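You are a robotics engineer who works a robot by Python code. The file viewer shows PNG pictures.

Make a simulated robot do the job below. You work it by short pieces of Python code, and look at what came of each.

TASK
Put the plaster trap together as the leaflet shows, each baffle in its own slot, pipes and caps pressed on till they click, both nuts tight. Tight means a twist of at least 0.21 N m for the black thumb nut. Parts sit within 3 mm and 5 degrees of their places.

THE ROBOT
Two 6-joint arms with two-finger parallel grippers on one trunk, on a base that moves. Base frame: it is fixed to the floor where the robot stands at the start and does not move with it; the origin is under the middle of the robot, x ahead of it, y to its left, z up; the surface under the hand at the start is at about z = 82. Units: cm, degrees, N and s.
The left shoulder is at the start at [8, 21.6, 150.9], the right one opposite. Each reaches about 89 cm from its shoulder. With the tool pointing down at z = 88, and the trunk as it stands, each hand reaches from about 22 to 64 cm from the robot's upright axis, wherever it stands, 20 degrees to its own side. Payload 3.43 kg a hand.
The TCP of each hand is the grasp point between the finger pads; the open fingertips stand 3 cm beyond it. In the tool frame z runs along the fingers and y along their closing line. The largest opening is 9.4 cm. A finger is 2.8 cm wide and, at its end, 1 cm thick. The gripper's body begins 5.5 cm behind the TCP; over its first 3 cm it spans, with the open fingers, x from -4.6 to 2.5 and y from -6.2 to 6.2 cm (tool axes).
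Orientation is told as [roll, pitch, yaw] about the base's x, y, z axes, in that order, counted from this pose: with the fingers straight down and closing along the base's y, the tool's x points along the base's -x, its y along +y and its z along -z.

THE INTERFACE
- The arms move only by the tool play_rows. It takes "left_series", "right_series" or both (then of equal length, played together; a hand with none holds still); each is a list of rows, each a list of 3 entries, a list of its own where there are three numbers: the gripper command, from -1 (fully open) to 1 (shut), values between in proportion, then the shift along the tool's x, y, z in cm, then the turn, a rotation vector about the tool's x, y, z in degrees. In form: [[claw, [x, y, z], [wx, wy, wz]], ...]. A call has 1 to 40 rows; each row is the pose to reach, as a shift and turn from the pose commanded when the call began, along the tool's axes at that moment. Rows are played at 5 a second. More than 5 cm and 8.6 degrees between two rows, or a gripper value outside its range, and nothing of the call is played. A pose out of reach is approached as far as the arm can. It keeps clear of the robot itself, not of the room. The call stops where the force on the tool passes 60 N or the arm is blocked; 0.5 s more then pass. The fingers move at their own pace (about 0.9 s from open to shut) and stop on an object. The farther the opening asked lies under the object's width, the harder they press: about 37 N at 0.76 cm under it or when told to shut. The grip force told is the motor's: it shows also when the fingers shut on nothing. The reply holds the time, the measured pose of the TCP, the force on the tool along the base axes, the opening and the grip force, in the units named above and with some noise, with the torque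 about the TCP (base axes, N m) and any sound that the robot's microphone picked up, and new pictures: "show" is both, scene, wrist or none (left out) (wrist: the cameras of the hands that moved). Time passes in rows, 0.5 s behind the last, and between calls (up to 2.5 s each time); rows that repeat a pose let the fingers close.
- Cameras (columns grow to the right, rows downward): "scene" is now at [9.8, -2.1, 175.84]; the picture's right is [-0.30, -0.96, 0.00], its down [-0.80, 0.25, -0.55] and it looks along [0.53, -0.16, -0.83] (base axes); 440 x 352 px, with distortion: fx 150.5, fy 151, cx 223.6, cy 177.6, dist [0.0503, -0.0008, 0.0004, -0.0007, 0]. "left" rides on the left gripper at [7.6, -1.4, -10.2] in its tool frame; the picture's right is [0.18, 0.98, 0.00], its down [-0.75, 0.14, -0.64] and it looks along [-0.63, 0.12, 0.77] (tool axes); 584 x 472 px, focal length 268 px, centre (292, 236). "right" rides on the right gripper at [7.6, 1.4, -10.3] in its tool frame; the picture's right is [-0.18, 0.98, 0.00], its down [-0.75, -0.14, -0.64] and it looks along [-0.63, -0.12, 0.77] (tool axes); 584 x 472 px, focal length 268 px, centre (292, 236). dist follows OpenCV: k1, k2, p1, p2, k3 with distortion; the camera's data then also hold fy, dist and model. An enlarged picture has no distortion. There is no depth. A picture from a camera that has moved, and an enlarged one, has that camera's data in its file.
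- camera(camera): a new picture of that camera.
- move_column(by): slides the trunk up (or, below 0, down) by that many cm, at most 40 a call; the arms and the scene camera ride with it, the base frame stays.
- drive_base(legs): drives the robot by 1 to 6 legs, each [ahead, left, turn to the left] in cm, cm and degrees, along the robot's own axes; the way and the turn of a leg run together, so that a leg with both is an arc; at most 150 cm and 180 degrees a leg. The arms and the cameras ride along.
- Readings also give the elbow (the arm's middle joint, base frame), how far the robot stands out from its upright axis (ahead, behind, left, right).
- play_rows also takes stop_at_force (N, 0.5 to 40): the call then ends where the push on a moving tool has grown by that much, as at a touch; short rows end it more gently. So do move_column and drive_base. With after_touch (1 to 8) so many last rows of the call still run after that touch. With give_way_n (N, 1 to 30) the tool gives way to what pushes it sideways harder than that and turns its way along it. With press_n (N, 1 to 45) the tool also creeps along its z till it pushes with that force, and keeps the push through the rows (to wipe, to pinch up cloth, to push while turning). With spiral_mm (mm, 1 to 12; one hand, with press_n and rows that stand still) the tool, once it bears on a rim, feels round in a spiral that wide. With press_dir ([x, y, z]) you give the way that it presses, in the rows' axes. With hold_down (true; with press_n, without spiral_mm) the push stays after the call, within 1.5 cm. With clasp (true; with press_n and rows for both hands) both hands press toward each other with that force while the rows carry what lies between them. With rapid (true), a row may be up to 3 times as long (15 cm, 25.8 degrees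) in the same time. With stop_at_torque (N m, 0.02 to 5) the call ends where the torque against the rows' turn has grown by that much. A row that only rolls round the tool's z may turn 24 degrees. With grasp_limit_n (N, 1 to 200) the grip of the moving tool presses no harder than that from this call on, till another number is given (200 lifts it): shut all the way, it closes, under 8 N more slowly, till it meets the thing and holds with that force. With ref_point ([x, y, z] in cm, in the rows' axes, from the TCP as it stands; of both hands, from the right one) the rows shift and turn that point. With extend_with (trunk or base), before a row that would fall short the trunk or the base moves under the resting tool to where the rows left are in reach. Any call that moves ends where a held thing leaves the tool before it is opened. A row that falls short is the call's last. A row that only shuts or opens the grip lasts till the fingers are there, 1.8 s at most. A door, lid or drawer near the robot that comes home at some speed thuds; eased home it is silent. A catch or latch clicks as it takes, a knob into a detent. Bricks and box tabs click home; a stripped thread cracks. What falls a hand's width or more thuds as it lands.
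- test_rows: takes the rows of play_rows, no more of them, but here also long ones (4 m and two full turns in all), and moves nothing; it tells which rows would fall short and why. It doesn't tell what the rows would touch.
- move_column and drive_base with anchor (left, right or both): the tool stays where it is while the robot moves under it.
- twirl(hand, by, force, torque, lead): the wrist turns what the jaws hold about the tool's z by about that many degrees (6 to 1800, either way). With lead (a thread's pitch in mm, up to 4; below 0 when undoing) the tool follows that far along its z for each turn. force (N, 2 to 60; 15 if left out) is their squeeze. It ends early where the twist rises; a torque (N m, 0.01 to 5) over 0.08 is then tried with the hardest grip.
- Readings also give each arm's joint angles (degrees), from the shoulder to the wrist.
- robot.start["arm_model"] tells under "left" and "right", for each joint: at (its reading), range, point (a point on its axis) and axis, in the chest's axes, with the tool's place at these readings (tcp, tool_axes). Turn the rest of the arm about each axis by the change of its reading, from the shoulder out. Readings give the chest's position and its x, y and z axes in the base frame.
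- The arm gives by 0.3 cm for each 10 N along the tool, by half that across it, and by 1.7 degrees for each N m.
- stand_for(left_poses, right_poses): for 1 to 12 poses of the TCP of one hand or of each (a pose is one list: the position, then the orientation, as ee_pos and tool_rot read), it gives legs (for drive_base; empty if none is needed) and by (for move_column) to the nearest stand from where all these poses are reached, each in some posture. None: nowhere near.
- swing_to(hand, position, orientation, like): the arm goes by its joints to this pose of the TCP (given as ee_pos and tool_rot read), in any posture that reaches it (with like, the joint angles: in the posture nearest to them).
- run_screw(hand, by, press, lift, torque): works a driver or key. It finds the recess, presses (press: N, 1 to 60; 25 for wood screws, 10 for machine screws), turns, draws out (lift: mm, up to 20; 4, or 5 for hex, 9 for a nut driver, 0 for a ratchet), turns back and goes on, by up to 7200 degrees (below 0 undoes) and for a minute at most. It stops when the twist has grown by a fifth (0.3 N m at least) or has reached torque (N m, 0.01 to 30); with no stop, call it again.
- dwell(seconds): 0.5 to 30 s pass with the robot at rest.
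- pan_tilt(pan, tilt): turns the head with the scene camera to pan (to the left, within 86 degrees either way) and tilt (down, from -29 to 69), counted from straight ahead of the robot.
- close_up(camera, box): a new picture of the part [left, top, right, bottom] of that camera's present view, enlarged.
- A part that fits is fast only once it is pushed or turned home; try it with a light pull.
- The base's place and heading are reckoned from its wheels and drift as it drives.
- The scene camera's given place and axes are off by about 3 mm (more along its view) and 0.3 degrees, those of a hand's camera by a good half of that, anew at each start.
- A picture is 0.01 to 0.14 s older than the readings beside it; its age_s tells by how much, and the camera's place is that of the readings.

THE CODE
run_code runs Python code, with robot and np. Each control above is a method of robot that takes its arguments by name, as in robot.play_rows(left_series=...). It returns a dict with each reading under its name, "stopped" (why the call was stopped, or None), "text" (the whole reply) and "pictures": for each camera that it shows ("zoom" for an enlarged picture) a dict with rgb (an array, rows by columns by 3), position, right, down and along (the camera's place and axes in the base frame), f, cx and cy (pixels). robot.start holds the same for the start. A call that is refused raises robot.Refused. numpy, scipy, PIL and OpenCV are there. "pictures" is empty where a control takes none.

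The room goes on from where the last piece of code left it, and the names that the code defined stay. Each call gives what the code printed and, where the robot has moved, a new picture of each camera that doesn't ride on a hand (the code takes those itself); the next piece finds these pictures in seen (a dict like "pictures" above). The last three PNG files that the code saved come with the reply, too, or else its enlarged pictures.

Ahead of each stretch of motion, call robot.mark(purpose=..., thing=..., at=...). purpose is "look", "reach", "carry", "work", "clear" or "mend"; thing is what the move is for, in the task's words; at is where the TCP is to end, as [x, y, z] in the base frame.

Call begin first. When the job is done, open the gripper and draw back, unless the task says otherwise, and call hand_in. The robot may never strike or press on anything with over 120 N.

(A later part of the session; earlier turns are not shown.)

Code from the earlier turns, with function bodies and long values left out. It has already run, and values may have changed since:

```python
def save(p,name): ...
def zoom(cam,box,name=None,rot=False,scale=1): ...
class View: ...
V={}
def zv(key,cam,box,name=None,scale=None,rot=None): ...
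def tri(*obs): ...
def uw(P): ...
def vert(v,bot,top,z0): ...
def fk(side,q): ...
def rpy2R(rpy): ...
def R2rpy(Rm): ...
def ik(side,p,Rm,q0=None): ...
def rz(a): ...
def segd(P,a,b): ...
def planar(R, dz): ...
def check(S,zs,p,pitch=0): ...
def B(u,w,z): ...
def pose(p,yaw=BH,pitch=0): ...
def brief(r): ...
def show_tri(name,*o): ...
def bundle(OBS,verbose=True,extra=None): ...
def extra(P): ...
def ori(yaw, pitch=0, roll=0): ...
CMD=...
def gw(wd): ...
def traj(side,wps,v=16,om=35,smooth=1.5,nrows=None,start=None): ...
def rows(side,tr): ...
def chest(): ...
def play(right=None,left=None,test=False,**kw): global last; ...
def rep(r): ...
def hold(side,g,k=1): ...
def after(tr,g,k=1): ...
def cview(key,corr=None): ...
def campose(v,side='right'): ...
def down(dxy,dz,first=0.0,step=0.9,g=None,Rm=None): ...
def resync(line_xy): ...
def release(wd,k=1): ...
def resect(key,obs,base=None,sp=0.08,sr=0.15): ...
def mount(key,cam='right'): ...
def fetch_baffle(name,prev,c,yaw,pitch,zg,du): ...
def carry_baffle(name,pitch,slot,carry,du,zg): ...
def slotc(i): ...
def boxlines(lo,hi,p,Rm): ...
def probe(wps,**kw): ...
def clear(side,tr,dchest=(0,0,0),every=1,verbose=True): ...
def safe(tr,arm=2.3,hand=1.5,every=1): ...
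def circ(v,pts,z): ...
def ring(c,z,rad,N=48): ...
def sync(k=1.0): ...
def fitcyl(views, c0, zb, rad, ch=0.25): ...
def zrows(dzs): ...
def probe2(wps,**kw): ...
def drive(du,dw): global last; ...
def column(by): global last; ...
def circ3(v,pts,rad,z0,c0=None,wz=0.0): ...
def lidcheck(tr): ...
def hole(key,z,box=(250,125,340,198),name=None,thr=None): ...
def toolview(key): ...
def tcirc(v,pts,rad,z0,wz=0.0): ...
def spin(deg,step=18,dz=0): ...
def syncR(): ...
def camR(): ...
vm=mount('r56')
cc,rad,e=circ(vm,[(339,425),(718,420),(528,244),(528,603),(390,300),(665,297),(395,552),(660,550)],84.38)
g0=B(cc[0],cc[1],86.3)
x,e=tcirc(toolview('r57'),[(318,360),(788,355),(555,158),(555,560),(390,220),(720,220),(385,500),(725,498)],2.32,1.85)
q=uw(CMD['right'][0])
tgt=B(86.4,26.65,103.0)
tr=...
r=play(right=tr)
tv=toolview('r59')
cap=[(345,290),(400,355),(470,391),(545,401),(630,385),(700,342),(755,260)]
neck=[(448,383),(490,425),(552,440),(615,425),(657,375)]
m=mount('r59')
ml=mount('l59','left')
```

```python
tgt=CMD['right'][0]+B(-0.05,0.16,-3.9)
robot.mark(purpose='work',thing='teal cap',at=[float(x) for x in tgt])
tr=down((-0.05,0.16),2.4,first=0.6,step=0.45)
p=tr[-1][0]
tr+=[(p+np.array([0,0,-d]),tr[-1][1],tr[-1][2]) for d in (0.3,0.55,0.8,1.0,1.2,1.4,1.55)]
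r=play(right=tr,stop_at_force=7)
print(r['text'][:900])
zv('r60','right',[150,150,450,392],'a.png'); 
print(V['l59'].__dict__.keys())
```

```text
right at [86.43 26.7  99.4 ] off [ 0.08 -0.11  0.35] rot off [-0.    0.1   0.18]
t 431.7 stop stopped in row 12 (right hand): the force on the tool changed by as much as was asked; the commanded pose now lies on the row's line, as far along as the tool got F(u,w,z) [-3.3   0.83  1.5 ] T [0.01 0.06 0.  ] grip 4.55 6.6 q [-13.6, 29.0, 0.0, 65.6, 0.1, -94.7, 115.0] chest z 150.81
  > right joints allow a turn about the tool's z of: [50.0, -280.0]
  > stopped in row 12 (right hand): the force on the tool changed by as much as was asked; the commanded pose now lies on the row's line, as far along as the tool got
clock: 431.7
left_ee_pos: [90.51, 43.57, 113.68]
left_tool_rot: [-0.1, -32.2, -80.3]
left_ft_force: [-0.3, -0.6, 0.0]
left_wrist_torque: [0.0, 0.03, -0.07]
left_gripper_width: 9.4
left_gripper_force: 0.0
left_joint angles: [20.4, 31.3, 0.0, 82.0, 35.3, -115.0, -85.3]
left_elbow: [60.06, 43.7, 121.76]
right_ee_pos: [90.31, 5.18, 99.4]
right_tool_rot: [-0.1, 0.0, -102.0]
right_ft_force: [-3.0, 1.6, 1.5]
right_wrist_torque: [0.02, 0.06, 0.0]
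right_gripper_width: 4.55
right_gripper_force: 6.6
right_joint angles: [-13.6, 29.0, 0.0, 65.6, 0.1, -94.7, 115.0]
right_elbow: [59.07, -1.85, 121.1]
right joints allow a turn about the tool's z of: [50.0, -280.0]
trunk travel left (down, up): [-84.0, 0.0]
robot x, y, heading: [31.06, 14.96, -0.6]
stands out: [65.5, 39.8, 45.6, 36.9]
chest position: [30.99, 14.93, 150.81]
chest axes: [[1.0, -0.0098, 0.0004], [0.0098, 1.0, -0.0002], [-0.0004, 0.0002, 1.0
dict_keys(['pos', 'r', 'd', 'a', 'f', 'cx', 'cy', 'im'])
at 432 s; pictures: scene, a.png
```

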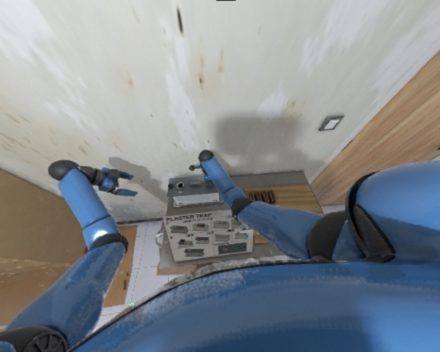

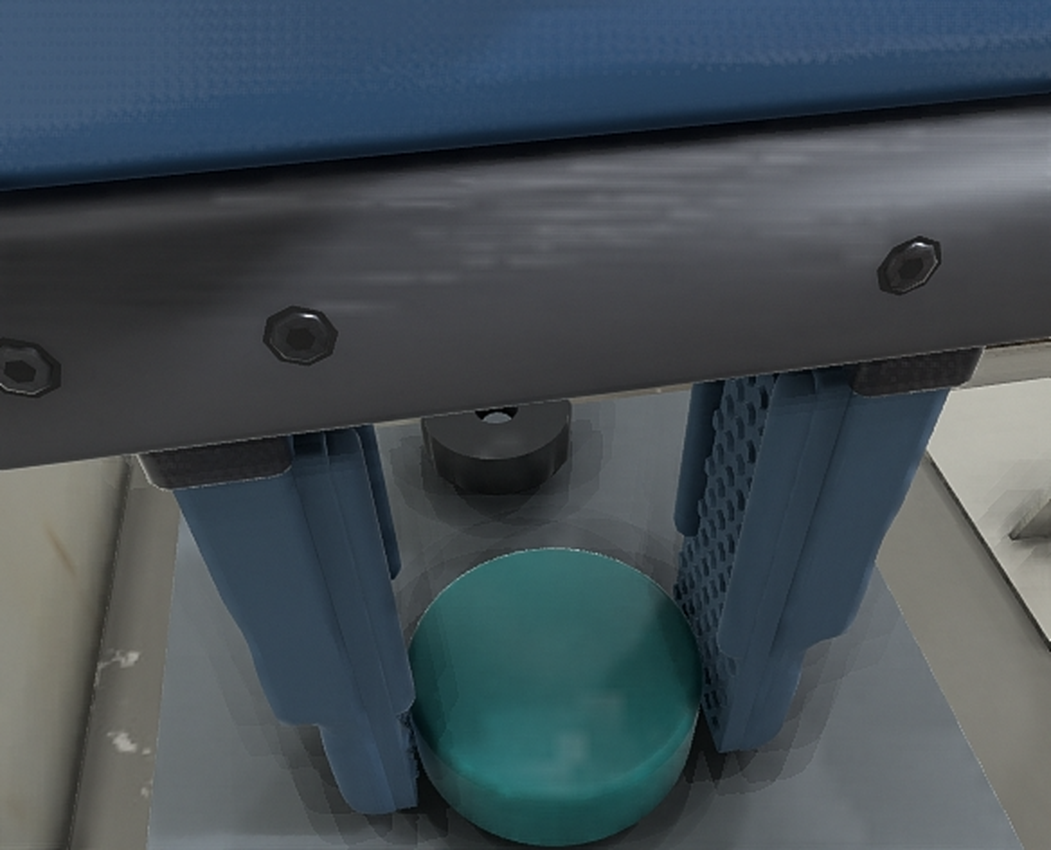

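```python
print(r['text'][900:])
l=V['l59']; 
robot.camera(camera='left')
# same box as before
pl=robot.camera(camera='left')['pictures']['left']
P=B(86.4,26.7,96.8)-np.array(pl['position']); x=pl['cx']+pl['f']*(P@pl['right'])/(P@pl['along']); y=pl['cy']+pl['f']*(P@pl['down'])/(P@pl['along']); print(x,y)
zv('l60','left',[x-45,y-36,x+45,y+36],'b.png')
```

```text
]]
head pan, tilt: [-17.2, 56.4]
stopped in row 12 (right hand): the force on the tool changed by as much as was asked; the commanded pose now lies on the row's line, as far along as the tool got
237.6753633028854 203.9994728353652
at 432 s; pictures: b.png
```

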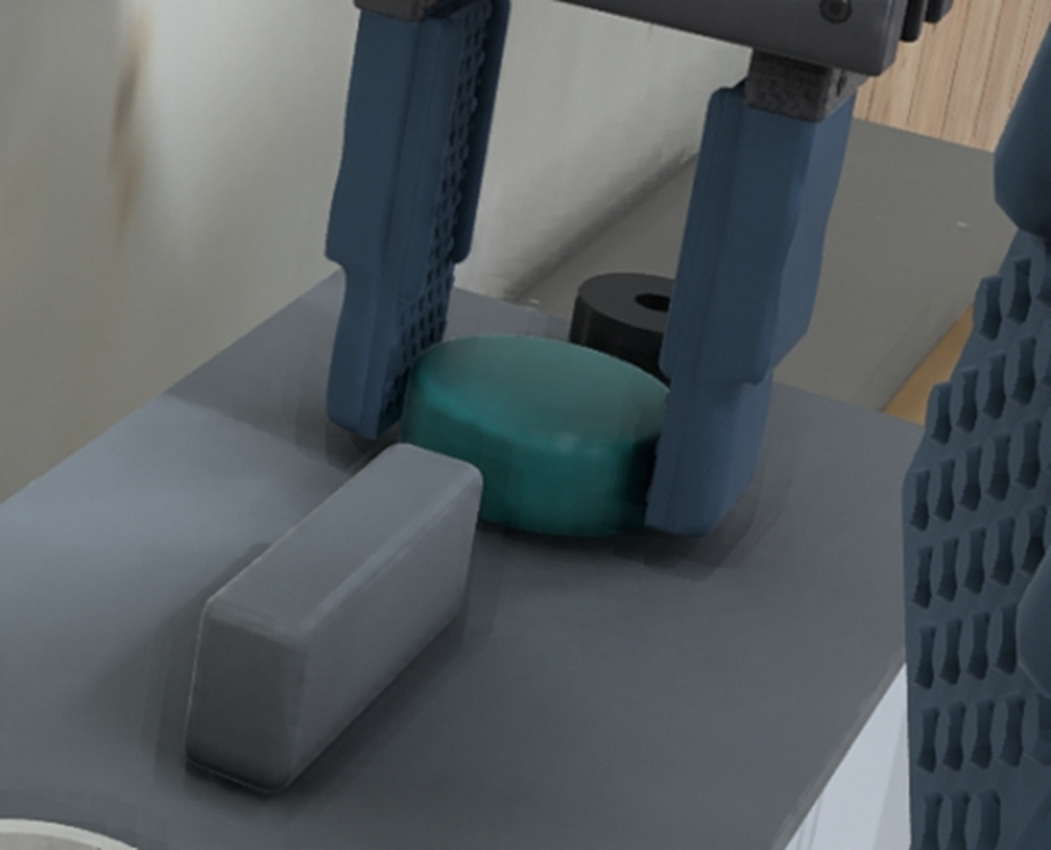

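```python
tr=down((-0.1,0.02),0.6,first=0.1,step=0.125)
robot.mark(purpose='work',thing='teal cap',at=[float(x) for x in tr[-1][0]])
r=play(right=tr,stop_at_force=11)
print([l for l in r['text'].split('\n') if 'heard' in l or 'sound' in l])
zv('l61','left',[x-45,y-36,x+45,y+36],'b.png')
```

```text
right at [86.36 26.76 99.19] off [0.03 0.05 0.39] rot off [ 0.11 -0.3   0.18]
t 433.1 stop None F(u,w,z) [-1.14 -1.62  9.3 ] T [-0.03  0.04 -0.01] grip 4.56 7.0 q [-13.6, 29.0, 0.0, 65.3, 0.0, -94.2, 115.0] chest z 150.9
  > right joints allow a turn about the tool's z of: [50.0, -280.0]
[]
at 433 s; pictures: scene, b.png
```

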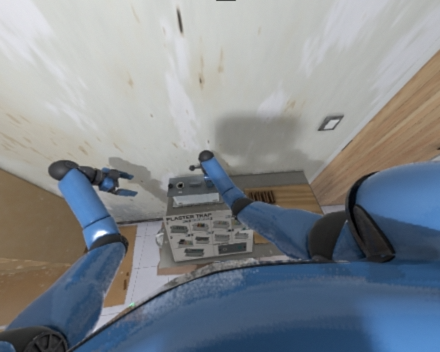

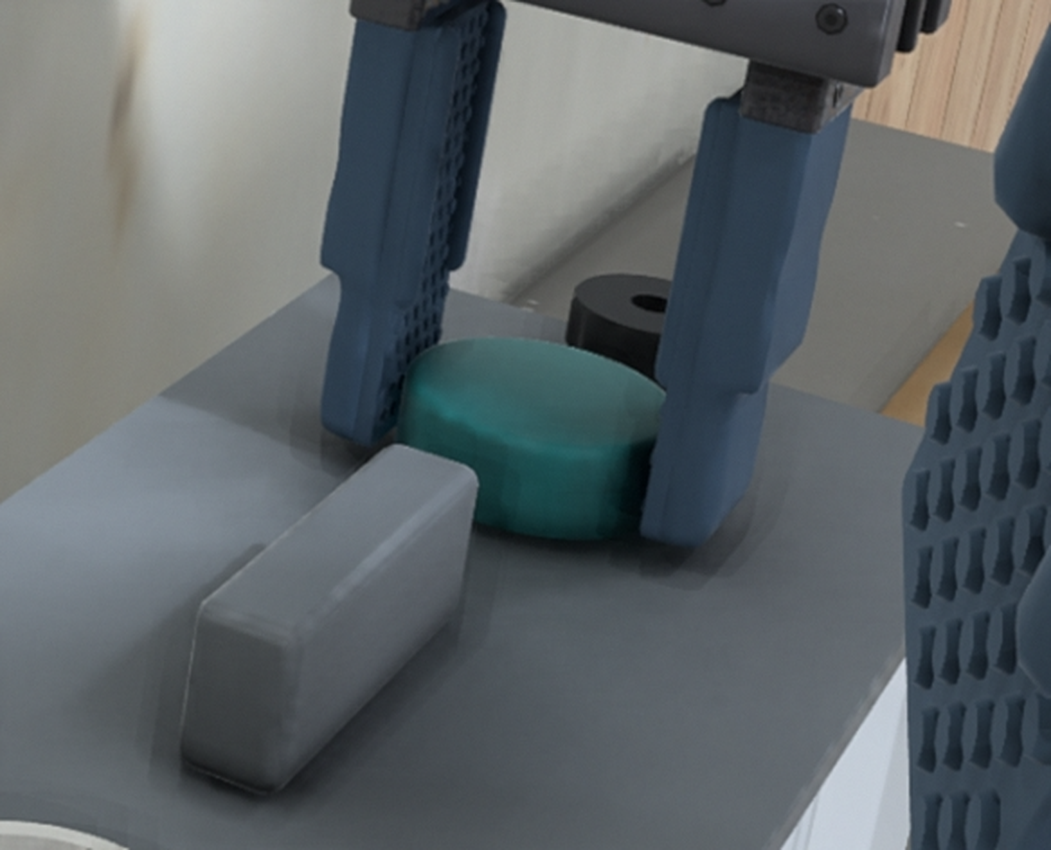

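```python
print(r['text'][-400:])
zv('l61z','left',[x-24,y-18,x+24,y+21],'b.png')
zv('r61','right',[230,290,380,411],'a.png')
ml=mount('l61','left')
print(circ3(ml,[(402,440),(480,524),(530,537),(580,541),(635,532)],2.3,96.0,c0=np.array([86.4,26.7])))
for z in (95.75,96.0,96.25): print(z,circ3(ml,[(402,440),(480,524),(530,537),(580,541),(635,532)],2.3,z,c0=np.array([86.4,26.7]),wz=20))
m59=mount('l59','left')
print('neck base',circ3(m59,[(632,428),(680,442),(730,444),(770,436),(792,418)],1.9,95.75,c0=np.array([86.4,26.7]),wz=20))
print('neck inner top',circ(m59,[(609,329),(640,311),(700,313),(750,331),(774,358),(750,377),(700,378),(640,359)],96.85))
```

```text
, 65.3, 0.0, -94.2, 115.0]
right_elbow: [59.3, -1.87, 120.99]
right joints allow a turn about the tool's z of: [50.0, -280.0]
trunk travel left (down, up): [-84.0, 0.0]
robot x, y, heading: [31.06, 14.96, -0.6]
stands out: [65.5, 39.8, 45.6, 36.9]
chest position: [30.86, 14.93, 150.9]
chest axes: [[1.0, -0.0098, 0.0011], [0.0098, 1.0, -0.0001], [-0.0011, 0.0001, 1.0]]
head pan, tilt: [-17.2, 56.4]
(array([86.53, 25.83, 95.73]), np.float64(0.016642099721946746))
95.75 (array([86.51, 25.86, 95.75]), np.float64(0.016193144723858133))
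96.0 (array([86.34, 26.36, 96.  ]), np.float64(0.02862930694707355))
96.25 (array([86.17, 26.87, 96.25]), np.float64(0.04749348346169446))
neck base (array([86.36, 26.24, 95.75]), np.float64(0.03976577097563827))
neck inner top (array([86.19, 26.53]), np.float64(1.3706286074916556), np.float64(0.034642190451750654))
at 433 s; pictures: b.png, a.png
```

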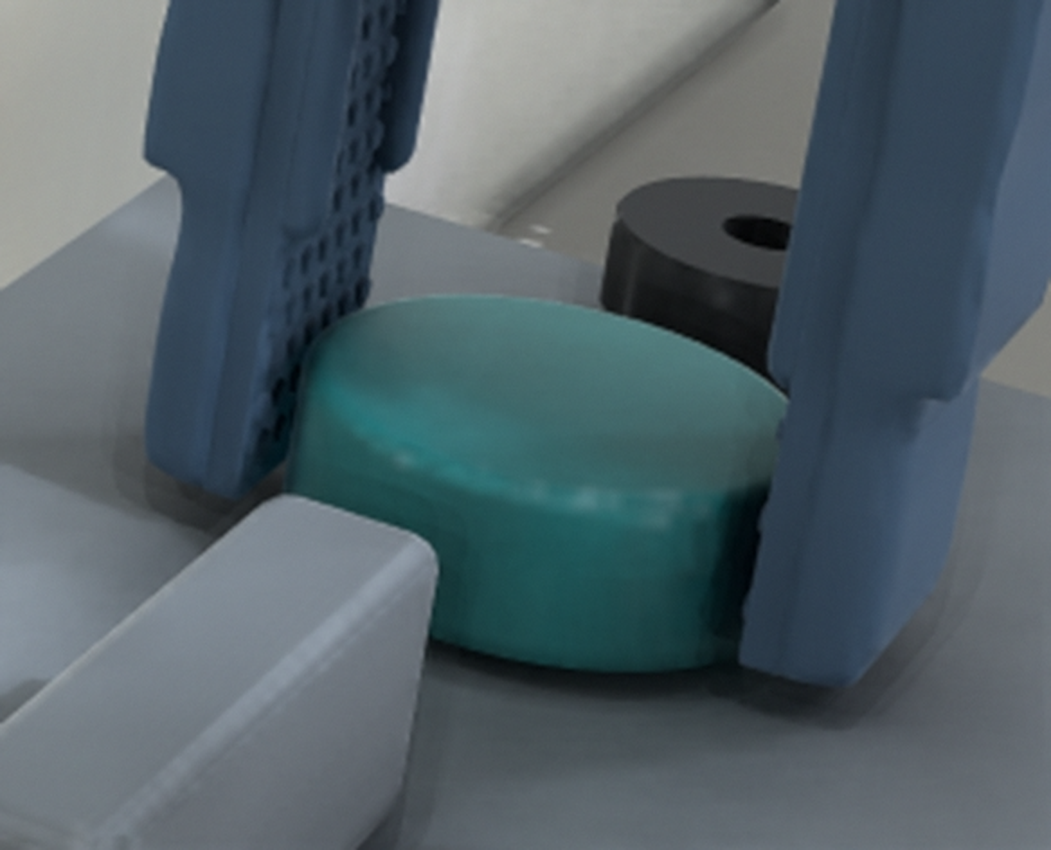

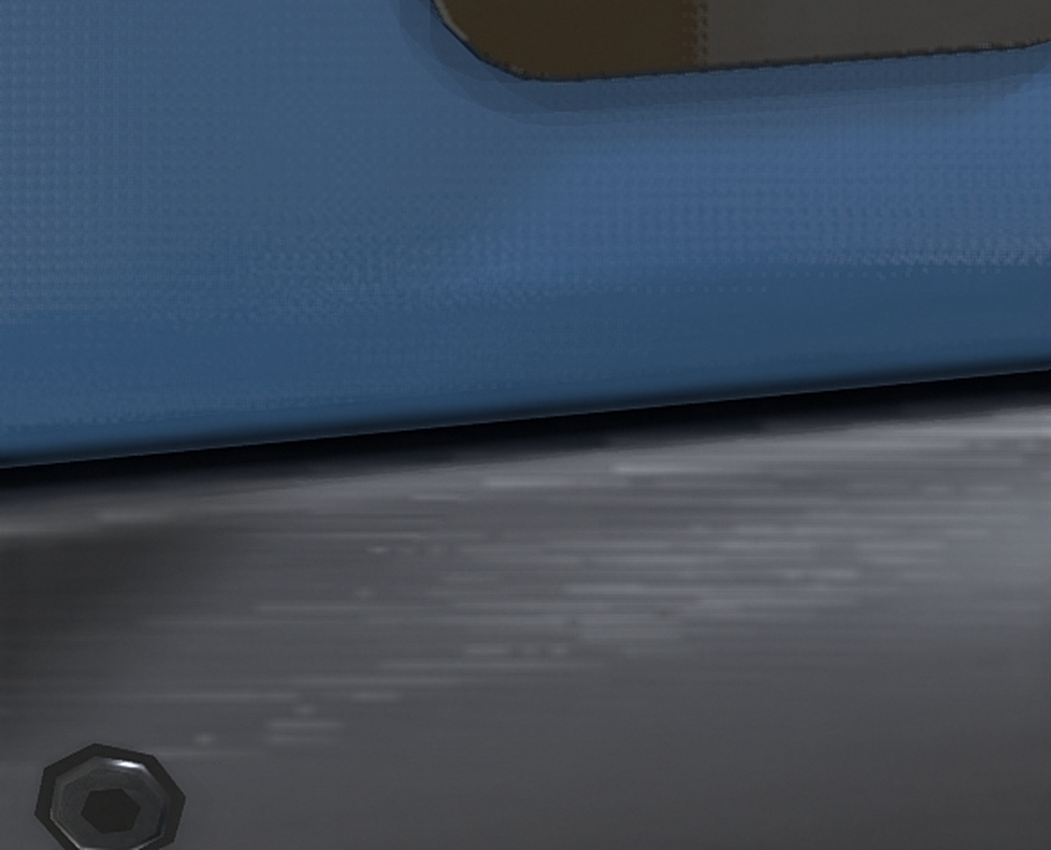

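```python
tr=hold('right',1.0,2)+down((0,-0.03),0.55,first=0.11,step=0.11)
robot.mark(purpose='work',thing='teal cap',at=[float(x) for x in tr[-1][0]])
r=play(right=tr,stop_at_force=16,grasp_limit_n=18)
print(r['text'][-300:])
zv('l62z','left',[x-24,y-18,x+24,y+21],'b.png')
```

```text
right at [86.24 26.65 98.97] off [-0.08 -0.04  0.72] rot off [ 0.11 -0.4   0.28]
t 434.9 stop None F(u,w,z) [-1.75 -1.26 15.5 ] T [-0.01  0.15  0.02] grip 4.52 16.4 q [-13.6, 28.9, 0.0, 65.1, 0.0, -93.7, 115.0] chest z 150.8
  > right joints allow a turn about the tool's z of: [50.0, -280.0]
  > heard: snap
50.0, -280.0]
trunk travel left (down, up): [-84.0, 0.0]
robot x, y, heading: [31.06, 14.96, -0.6]
stands out: [65.4, 39.8, 45.6, 36.9]
chest position: [30.85, 15.05, 150.8]
chest axes: [[1.0, -0.0097, 0.0019], [0.0097, 1.0, -0.0003], [-0.0019, 0.0003, 1.0]]
head pan, tilt: [-17.2, 56.4]
heard: snap
at 435 s; pictures: scene, b.png
```

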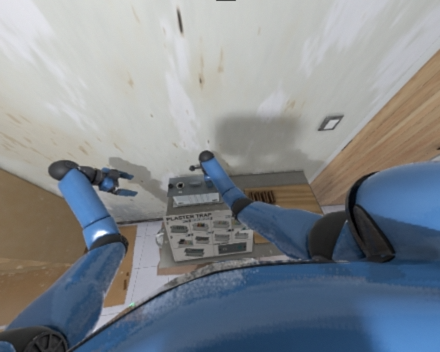

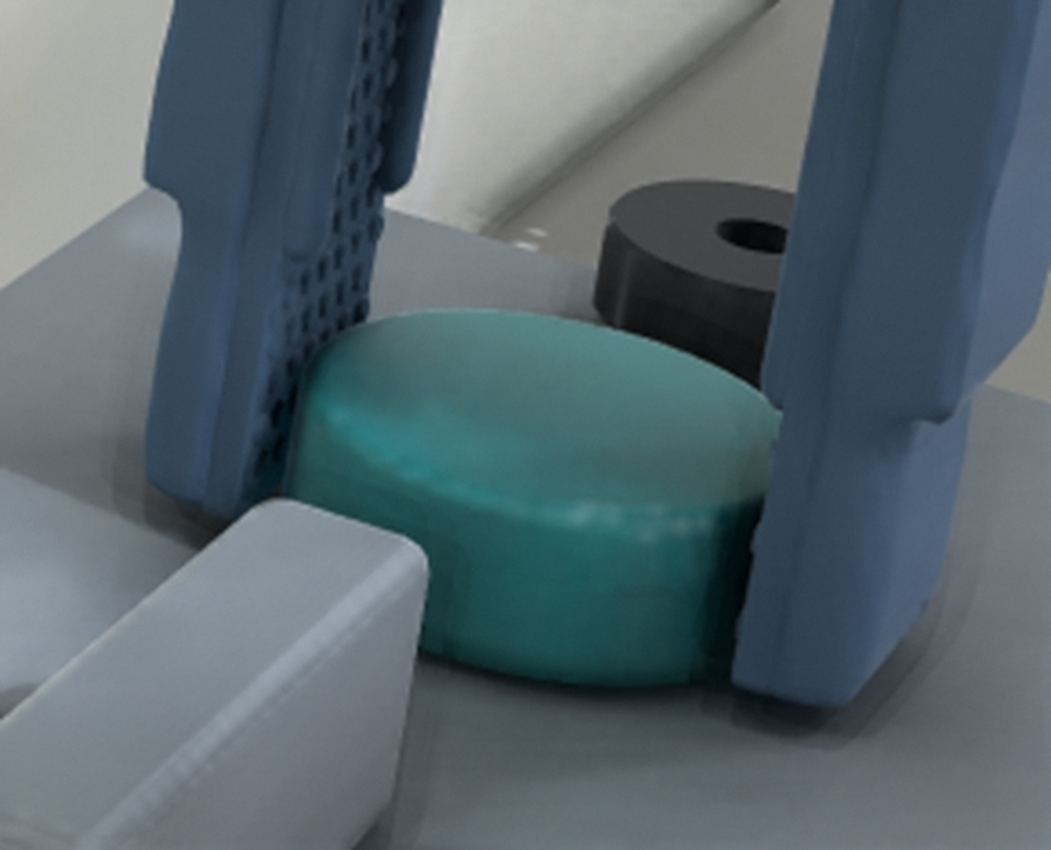

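```python
CMD['right'][0]=np.array(tr[-1][0]); print(uw(CMD['right'][0]))
tr=zrows([0.35,0.7,1.0,1.05,1.05,1.05])
robot.mark(purpose='work',thing='teal cap',at=[float(x) for x in tr[-1][0]])
r=play(right=tr,stop_at_force=25)
zv('l63z','left',[x-24,y-18,x+24,y+21],'b.png')
V['r56w'].show('a.png')
```

```text
[86.33 26.69 98.25]
right at [86.24 26.65 98.97] off [-0.08 -0.04 -0.33] rot off [ 0.11 -0.4   0.28]
t 436.3 stop None F(u,w,z) [ 0.88  1.87 -6.2 ] T [ 0.04 -0.09  0.02] grip 4.52 17.2 q [-13.7, 28.3, 0.0, 66.4, 0.0, -94.4, 115.1] chest z 150.83
  > left_mean force: [0.37, 0.24, 0.13]
  > right_mean force: [2.23, 1.54, -6.02]
  > right joints allow a turn about the tool's z of: [50.0, -280.0]
at 436 s; pictures: scene, b.png, a.png
```

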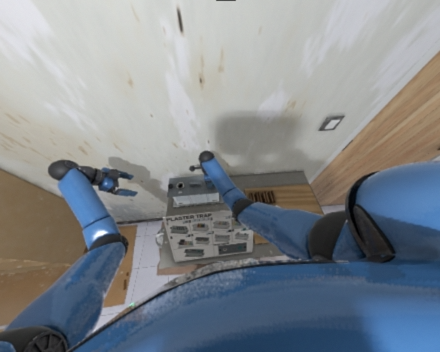

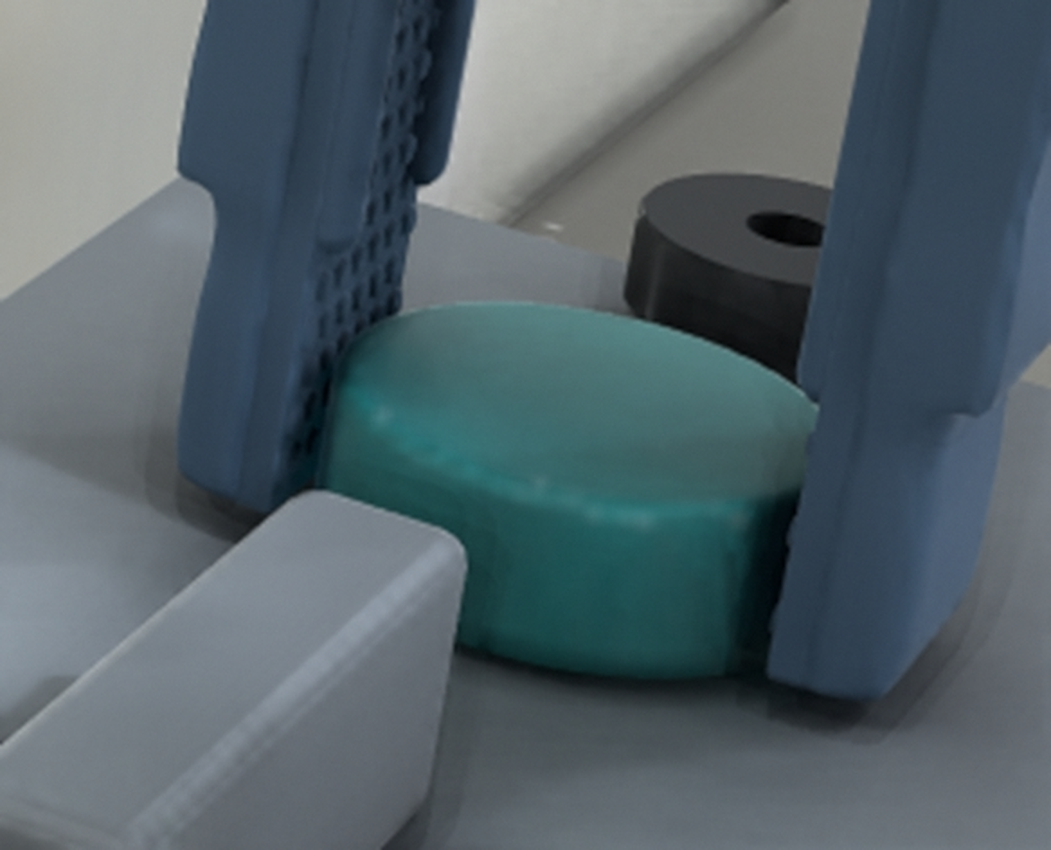

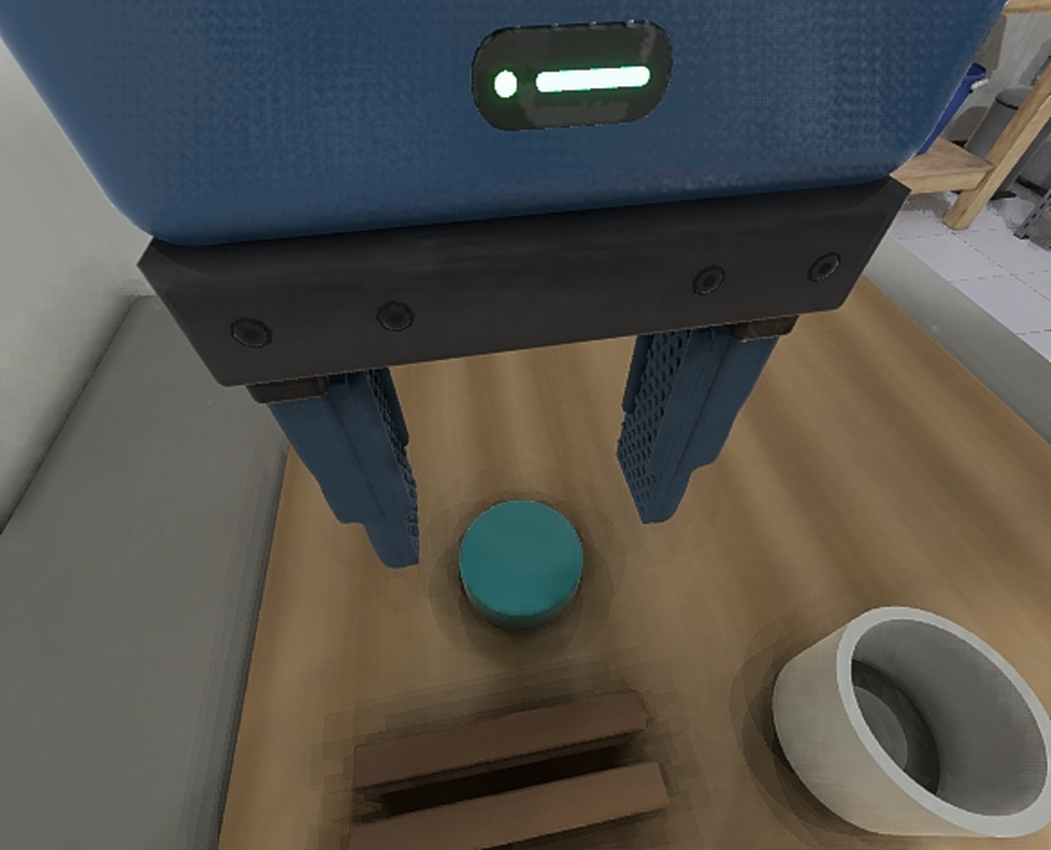

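```python
m=mount('r56w')
top=[(838,660),(850,622),(895,606),(950,617),(1010,661),(1047,712),(1030,835),(980,829),(920,800),(870,748),(845,700)]
for z in (87.3,87.8,88.3): print(z,circ(m,top,z))
V['r37w'].show('a.png')
print([k for k in V])
zv('s64','scene',[160,200,260,280],'b.png')
```

```text
87.3 (array([ 69.09, -13.55]), np.float64(2.5452641381444603), np.float64(0.048301489512907025))
87.8 (array([ 69.49, -13.53]), np.float64(2.4549317139671825), np.float64(0.046587250675283354))
88.3 (array([ 69.88, -13.5 ]), np.float64(2.3645992897908186), np.float64(0.04487301183695447))
['s_tank', 's_parts', 's_lid', 'l_tank', 'l_baf', 's_leaf', 'r_lid', 'r_bas', 's_all', 's_floor', 's_wide', 'l0', 'x1', 'x2', 'x3', 'l1', 'r1', 's1', 'l1a', 'l1b', 's1a', 'r1a', 's1b', 's1c', 'r2', 'l2', 'l2a', 'l2b', 's2a', 'r3', 'r4', 'l4', 'r4b', 'r5', 'l5', 'rg_red', 'r6', 'l6', 'r7', 'l7', 'rg_blu', 'r8', 'l8', 'r9', 'l9', 'rg_yel', 'r10', 'r11', 'l11', 'l12', 's3a', 's3b', 'x', 'r13', 'l13', 'r13z', 'r14', 'r15', 'l15', 'r16', 'r17', 's17', 'r18', 'r18a', 'r18b', 'l18', 'r20', 'l20', 'r21', 'r22', 'r23', 'r24', 'l24', 'r25', 'l25', 'r26', 'l26', 'r27', 'r28', 'r29', 'l29', 'r30', 'l30', 'r31', 's31', 'r32', 'r33', 'l34', 's34', 'r34', 'l35', 's35', 'l36', 's36', 'r37', 'l37', 'r37z', 'r37w', 'r38', '_t', 'r39', 'r40', 'r41', 'l41', 'r42', 'l42', 'r43', 'l43', 'r44', 'l44', 'r45', 'l45', 'l46', 'r47', 'l47', 's47', 'r48', 'r49', 'r50', 'l50', 'l51', 'r51', 'r52', 'l52', 'r53', 'l53', 'r54', 'l54', 'r55', 'l55', 'r56', 'r56w', 'r57', 'r58', 'r59', 'l59', 'r60', 'l60', 'l61', 'l61z', 'r61', 'l62z', 'l63z']
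at 436 s; pictures: a.png, b.png
```

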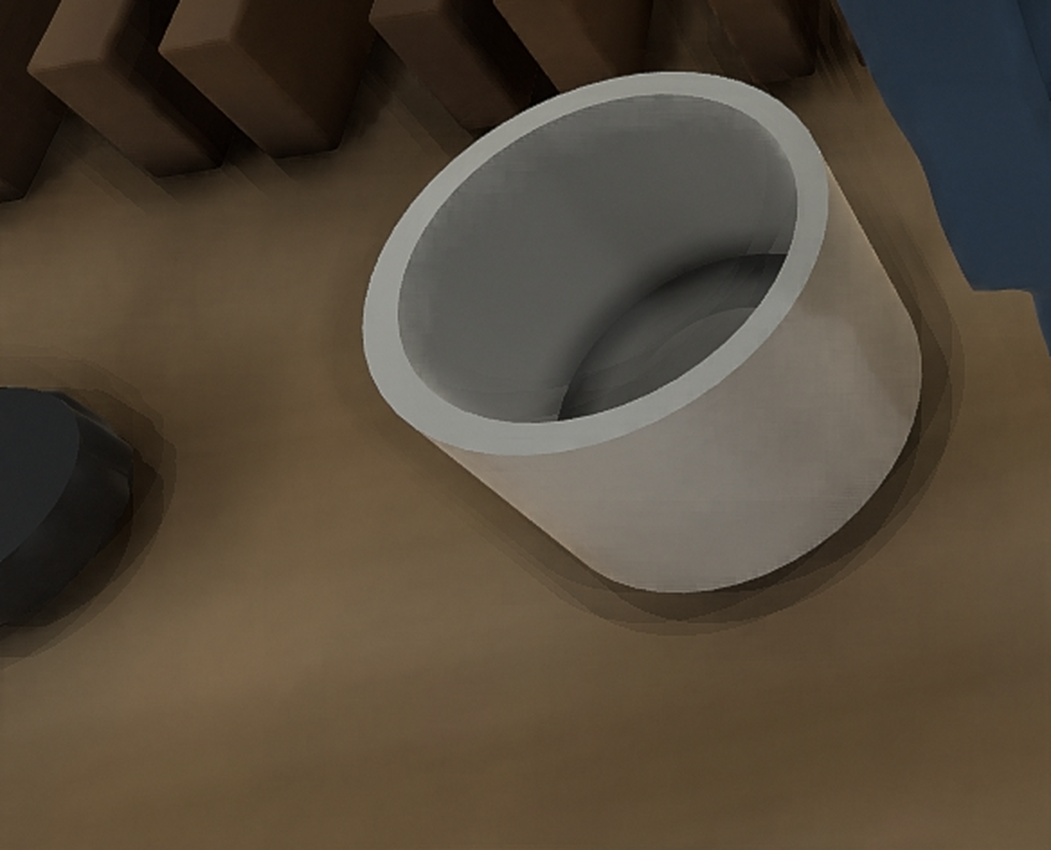

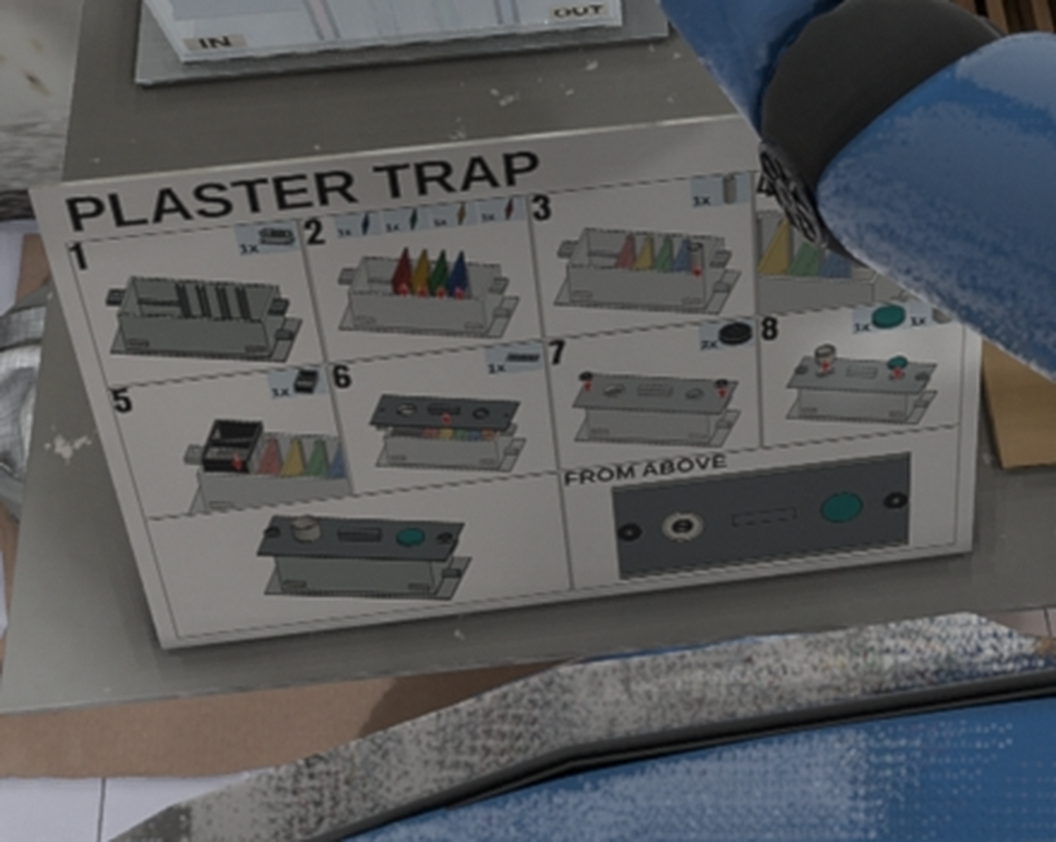

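```python
m2=mount('r37w')
top2=[(362,325),(380,255),(440,170),(540,102),(660,71),(760,90),(818,145),(826,220),(795,300),(720,380),(620,438),(520,455),(430,437),(378,388)]
for z in (87.0,87.4,87.8,88.2): print(z,circ(m2,top2,z),circ(m,top,z))
bot2=[(600,570),(680,592),(770,576),(850,525),(900,460),(921,380)]
bot1=[(790,670),(773,712),(785,752),(820,797),(870,829)]
for z in (83,83.5,84,84.5,85): print('bot',z,circ(m2,bot2,z),circ(m,bot1,z))
zv('s64b','scene',[228,226,252,245],'b.png')
zv('s64c','scene',[180,243,250,259],'a.png')
```

```text
87.0 (array([ 70.98, -12.79]), np.float64(2.58245034035814), np.float64(0.02658293189422478)) (array([ 68.86, -13.57]), np.float64(2.5994635926494905), np.float64(0.049330032816503167))
87.4 (array([ 70.7, -13. ]), np.float64(2.5113984348644105), np.float64(0.0258515459182993)) (array([ 69.17, -13.55]), np.float64(2.5271976533094618), np.float64(0.047958641744757724))
87.8 (array([ 70.42, -13.21]), np.float64(2.4403465293723823), np.float64(0.025120159940822617)) (array([ 69.49, -13.53]), np.float64(2.4549317139671825), np.float64(0.046587250675283354))
88.2 (array([ 70.14, -13.42]), np.float64(2.3692946238797132), np.float64(0.02438877396413286)) (array([ 69.8 , -13.51]), np.float64(2.382665774626265), np.float64(0.0452158596046246))
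bot 83 (array([ 70.64, -13.04]), np.float64(2.437469542115511), np.float64(0.01989428257782988)) (array([ 69.36, -13.47]), np.float64(2.340510804313162), np.float64(0.06525878718396472))
bot 83.5 (array([ 70.37, -13.24]), np.float64(2.3717283998686245), np.float64(0.01935771264891928)) (array([ 69.65, -13.45]), np.float64(2.2768695677747117), np.float64(0.06348432414689631))
bot 84 (array([ 70.1 , -13.44]), np.float64(2.3059872576199694), np.float64(0.018821142718960182)) (array([ 69.94, -13.43]), np.float64(2.213228331235701), np.float64(0.06170986110912535))
bot 84.5 (array([ 69.84, -13.63]), np.float64(2.2402461153706072), np.float64(0.01828457278781004)) (array([ 70.23, -13.42]), np.float64(2.1495870946998887), np.float64(0.059935398072649804))
bot 85 (array([ 69.57, -13.83]), np.float64(2.1745049731229837), np.float64(0.017748002859092615)) (array([ 70.53, -13.4 ]), np.float64(2.0859458581597194), np.float64(0.058160935033579))
at 436 s; pictures: b.png, a.png
```

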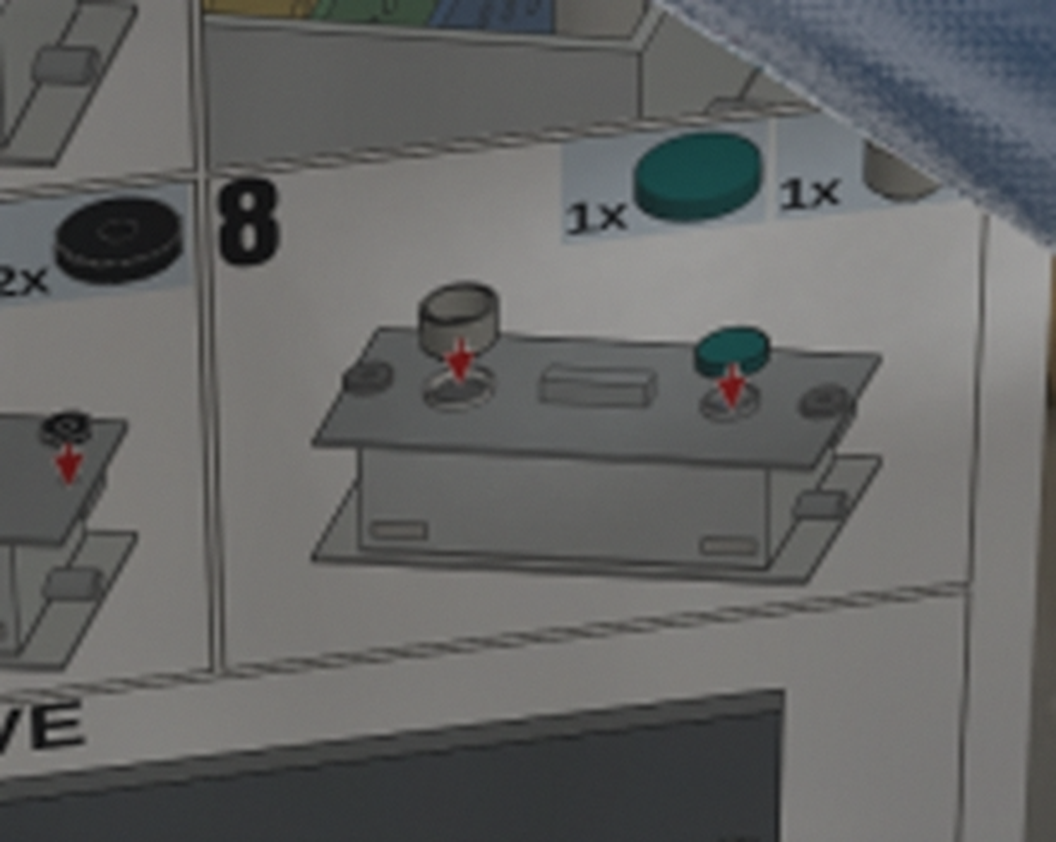

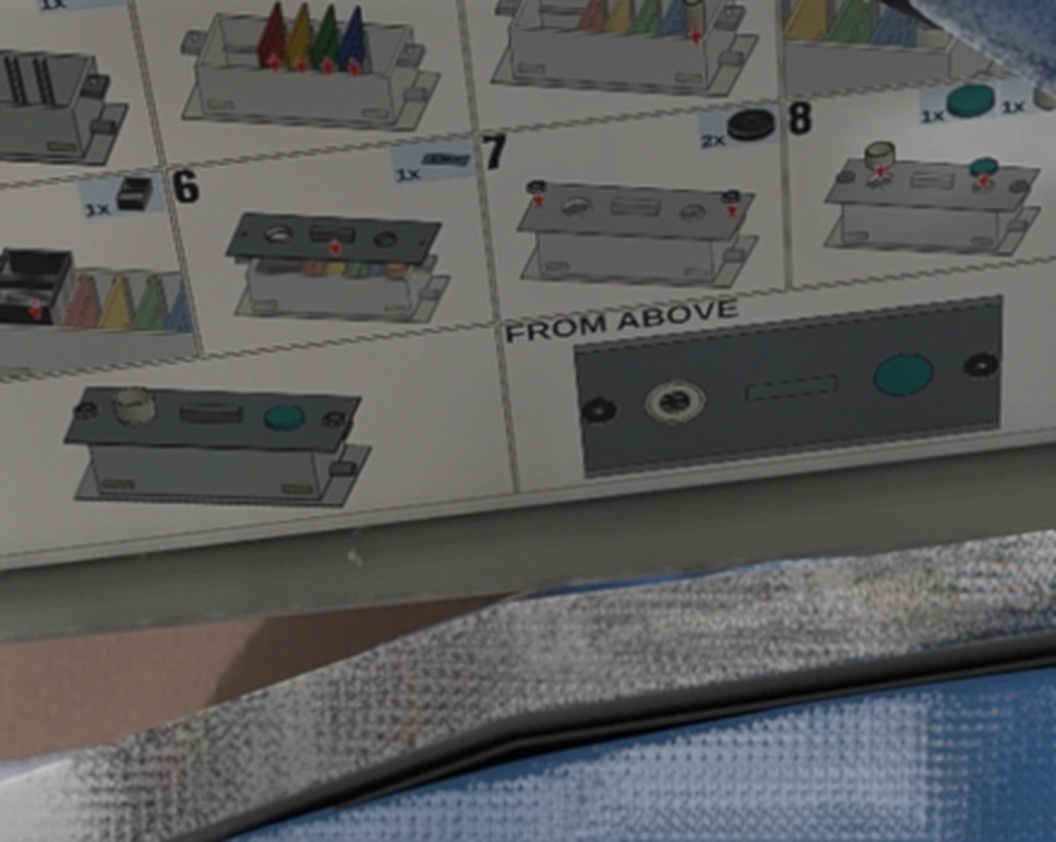

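```python
p0=uw(CMD['right'][0]); g=gw(6.8)
rel=hold('right',g,1)
st=(CMD['right'][0],CMD['right'][1],g)
fl=traj('right',[(B(p0[0],p0[1],103.5),None,g),(B(86.5,19,105),ori(-80),g),(B(85,-2,104.5),ori(-50),g),(B(78,-12,101),ori(-25),g),(B(70.3,-13.45,96.5),ori(-10),g),(B(70.0,-13.45,92.6),ori(-10),g)],v=18,om=38,start=st)
tr=rel+fl
print(len(tr))
o=clear('right',tr); print(np.round(o,1)); print(robot.test_rows(right_series=rows('right',tr))['text'])
```

```text
20
right rows 20 ik err 0.00 arm clear 3.9 (row 8) hand clear 10.8 ext 61.0 wrist -110 roll -18..115
[[   0.     0.     4.8   17.9   61.    66.3    0.   -94.8  115.3]
 [   1.     0.     4.9   17.9   60.6   67.9    0.   -96.4  115.3]
 [   2.     0.     5.2   17.9   59.4   72.2    0.  -100.7  114.7]
 [   3.     0.     5.    17.8   57.8   77.3    0.  -104.3  109.7]
 [   4.     0.     4.6   17.7   56.4   81.6    0.  -106.6  102.5]
 [   5.     0.     4.4   17.4   55.2   85.     0.  -108.2   94.5]
 [   6.     0.     4.1   16.9   54.2   87.7    0.  -109.1   85.8]
 [   7.     0.     4.    16.5   53.5   89.8    0.  -109.7   76.8]
 [   8.     0.     3.9   16.2   52.9   91.3    0.  -110.1   67.7]
 [   9.     0.     4.1   15.5   52.6   92.1    0.  -110.3   58.6]
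 [  10.     0.     4.7   14.4   52.5   92.5    0.  -110.3   49.3]
 [  11.     0.     5.4   12.7   52.1   93.4    0.  -110.    39.5]
 [  12.     0.     6.3   11.3   51.4   95.2    0.  -109.3   28.9]
 [  13.     0.     7.3   11.1   50.9   96.4    0.  -108.4   18. ]
 [  14.     0.     8.4   10.8   50.6   97.3    0.  -107.3    7.1]
 [  15.     0.     9.2   11.    49.9   99.1    0.  -105.5   -2. ]
 [  16.     0.     9.8   11.9   49.1  101.     0.  -103.3  -10.3]
 [  17.     0.    10.2   13.    49.2  100.8    0.1  -99.9  -16.8]
 [  18.     0.    10.    13.2   50.6   97.3    0.   -95.6  -17.9]
 [  19.     0.     9.9   13.2   51.2   95.8    0.   -94.1  -18. ]]
every row is in reach
at 436 s; pictures: scene
```

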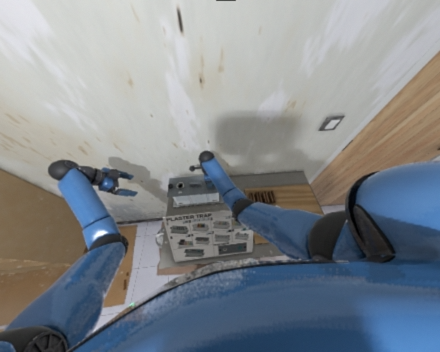

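```python
robot.mark(purpose='clear',thing='teal cap',at=[float(x) for x in CMD['right'][0]])
r=play(right=rel)
robot.mark(purpose='reach',thing='white inlet pipe',at=[float(x) for x in fl[-1][0]])
r=play(right=fl)
zv('r65','right',[170,40,450,266],'a.png')
zv('l65','left',[x-45,y-36,x+45,y+36],'b.png')
```

```text
right at [86.27 26.65 99.11] off [-0.06 -0.04 -0.19] rot off [ 0.21 -0.39  0.28]
t 437.9 stop None F(u,w,z) [ 0.41 -0.41 -0.4 ] T [ 0.01 -0.02  0.01] grip 6.8 0.1 q [-13.6, 28.3, 0.0, 66.4, 0.0, -94.4, 115.0] chest z 150.8
  > left_mean force: [-0.04, 0.04, 0.13]
  > right_mean force: [0.43, 0.53, -0.76]
  > right joints allow a turn about the tool's z of: [50.0, -280.0]
right at [ 69.86 -13.24  92.82] off [-0.14  0.21  0.22] rot off [ 0.03  0.2  -0.12]
t 442.2 stop None F(u,w,z) [-0.41  0.    0.6 ] T [ 0.04  0.05 -0.04] grip 6.8 0.1 q [41.2, -1.8, 0.0, 96.4, 0.1, -94.7, -17.7] chest z 150.8
  > right joints allow a turn about the tool's z of: [190.0, -150.0]
at 442 s; pictures: scene, a.png, b.png
```

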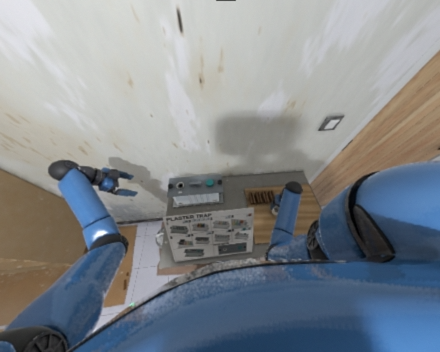

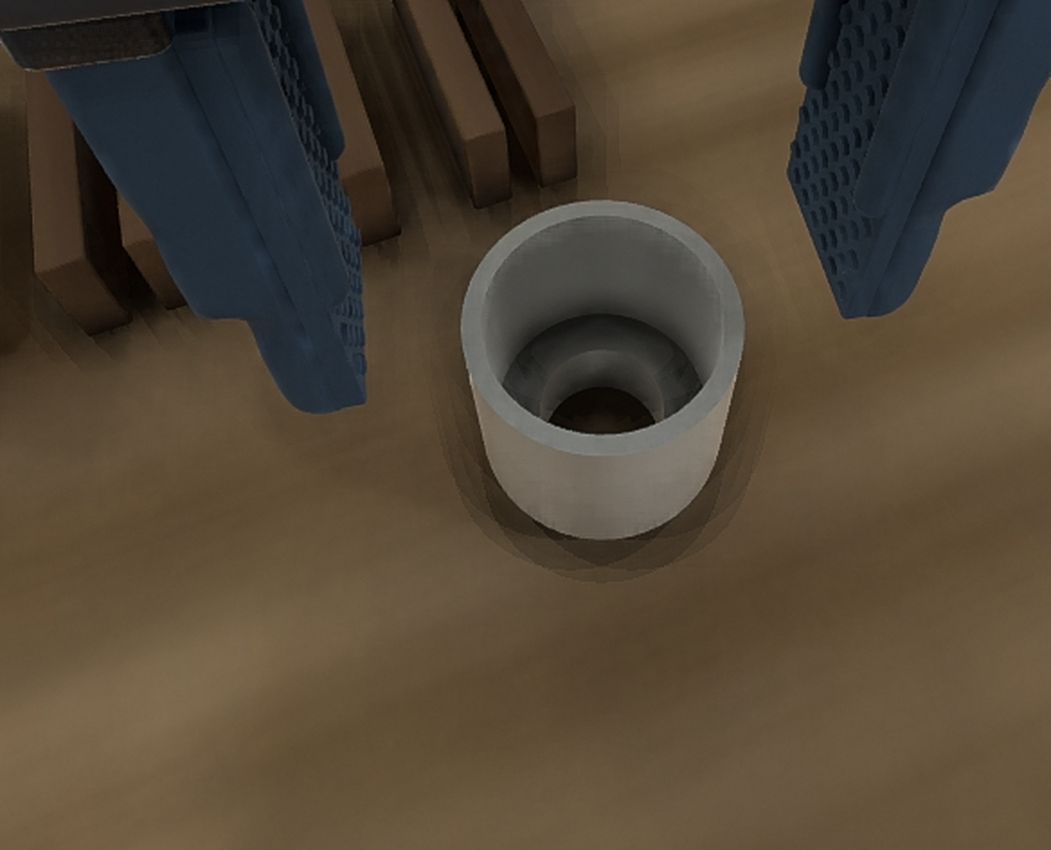

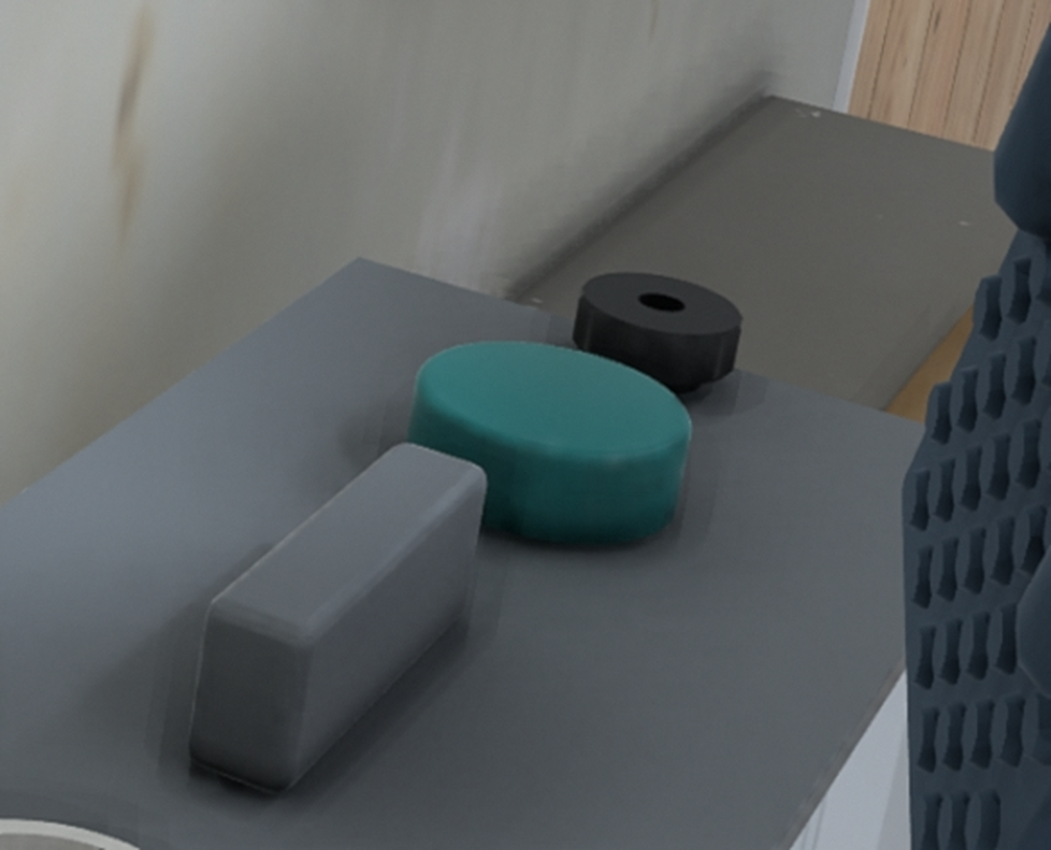

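```python
top3=[(461,328),(478,265),(530,217),(600,199),(670,213),(725,260),(745,325),(730,387),(680,437),(603,456),(530,438),(480,392)]
bot3=[(490,465),(520,508),(560,532),(603,540),(650,530),(690,503),(715,465)]
m3=mount('r65'); tv=toolview('r65')
for z in (88.0,88.4,88.8): print(z,circ(m3,top3,z),circ(m2,top2,z)[:2],circ(m,top,z)[:2])
for rad in (2.25,2.3,2.35): print(rad,tcirc(tv,top3,rad,4.4),tcirc(tv,bot3,rad,8.8))
```

```text
88.0 (array([ 70.27, -13.55]), np.float64(2.425185927084489), np.float64(0.020021404591526792)) (array([ 70.28, -13.31]), np.float64(2.4048205766256823)) (array([ 69.64, -13.52]), np.float64(2.418798744296499))
88.4 (array([ 70.07, -13.47]), np.float64(2.3619813804018475), np.float64(0.019499612104374897)) (array([ 70.  , -13.52]), np.float64(2.3337686711337287)) (array([ 69.95, -13.49]), np.float64(2.346532804954952))
88.8 (array([ 69.86, -13.39]), np.float64(2.298776833716855), np.float64(0.018977819615775715)) (array([ 69.71, -13.73]), np.float64(2.2627167656419127)) (array([ 70.27, -13.47]), np.float64(2.274266865614078))
2.25 (array([ 0.11, -0.17,  3.82]), np.float64(0.019513120632461245)) (array([ 0.09, -0.17,  7.67]), np.float64(0.006686388692504597))
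2.3 (array([-0.06, -0.2 ,  4.13]), np.float64(0.01994674564743404)) (array([-0.08, -0.2 ,  8.07]), np.float64(0.0068349749872913534))
2.35 (array([-0.23, -0.23,  4.45]), np.float64(0.020380370827739913)) (array([-0.25, -0.24,  8.47]), np.float64(0.006983561100056601))
at 442 s; pictures: none, as the robot has not moved
```

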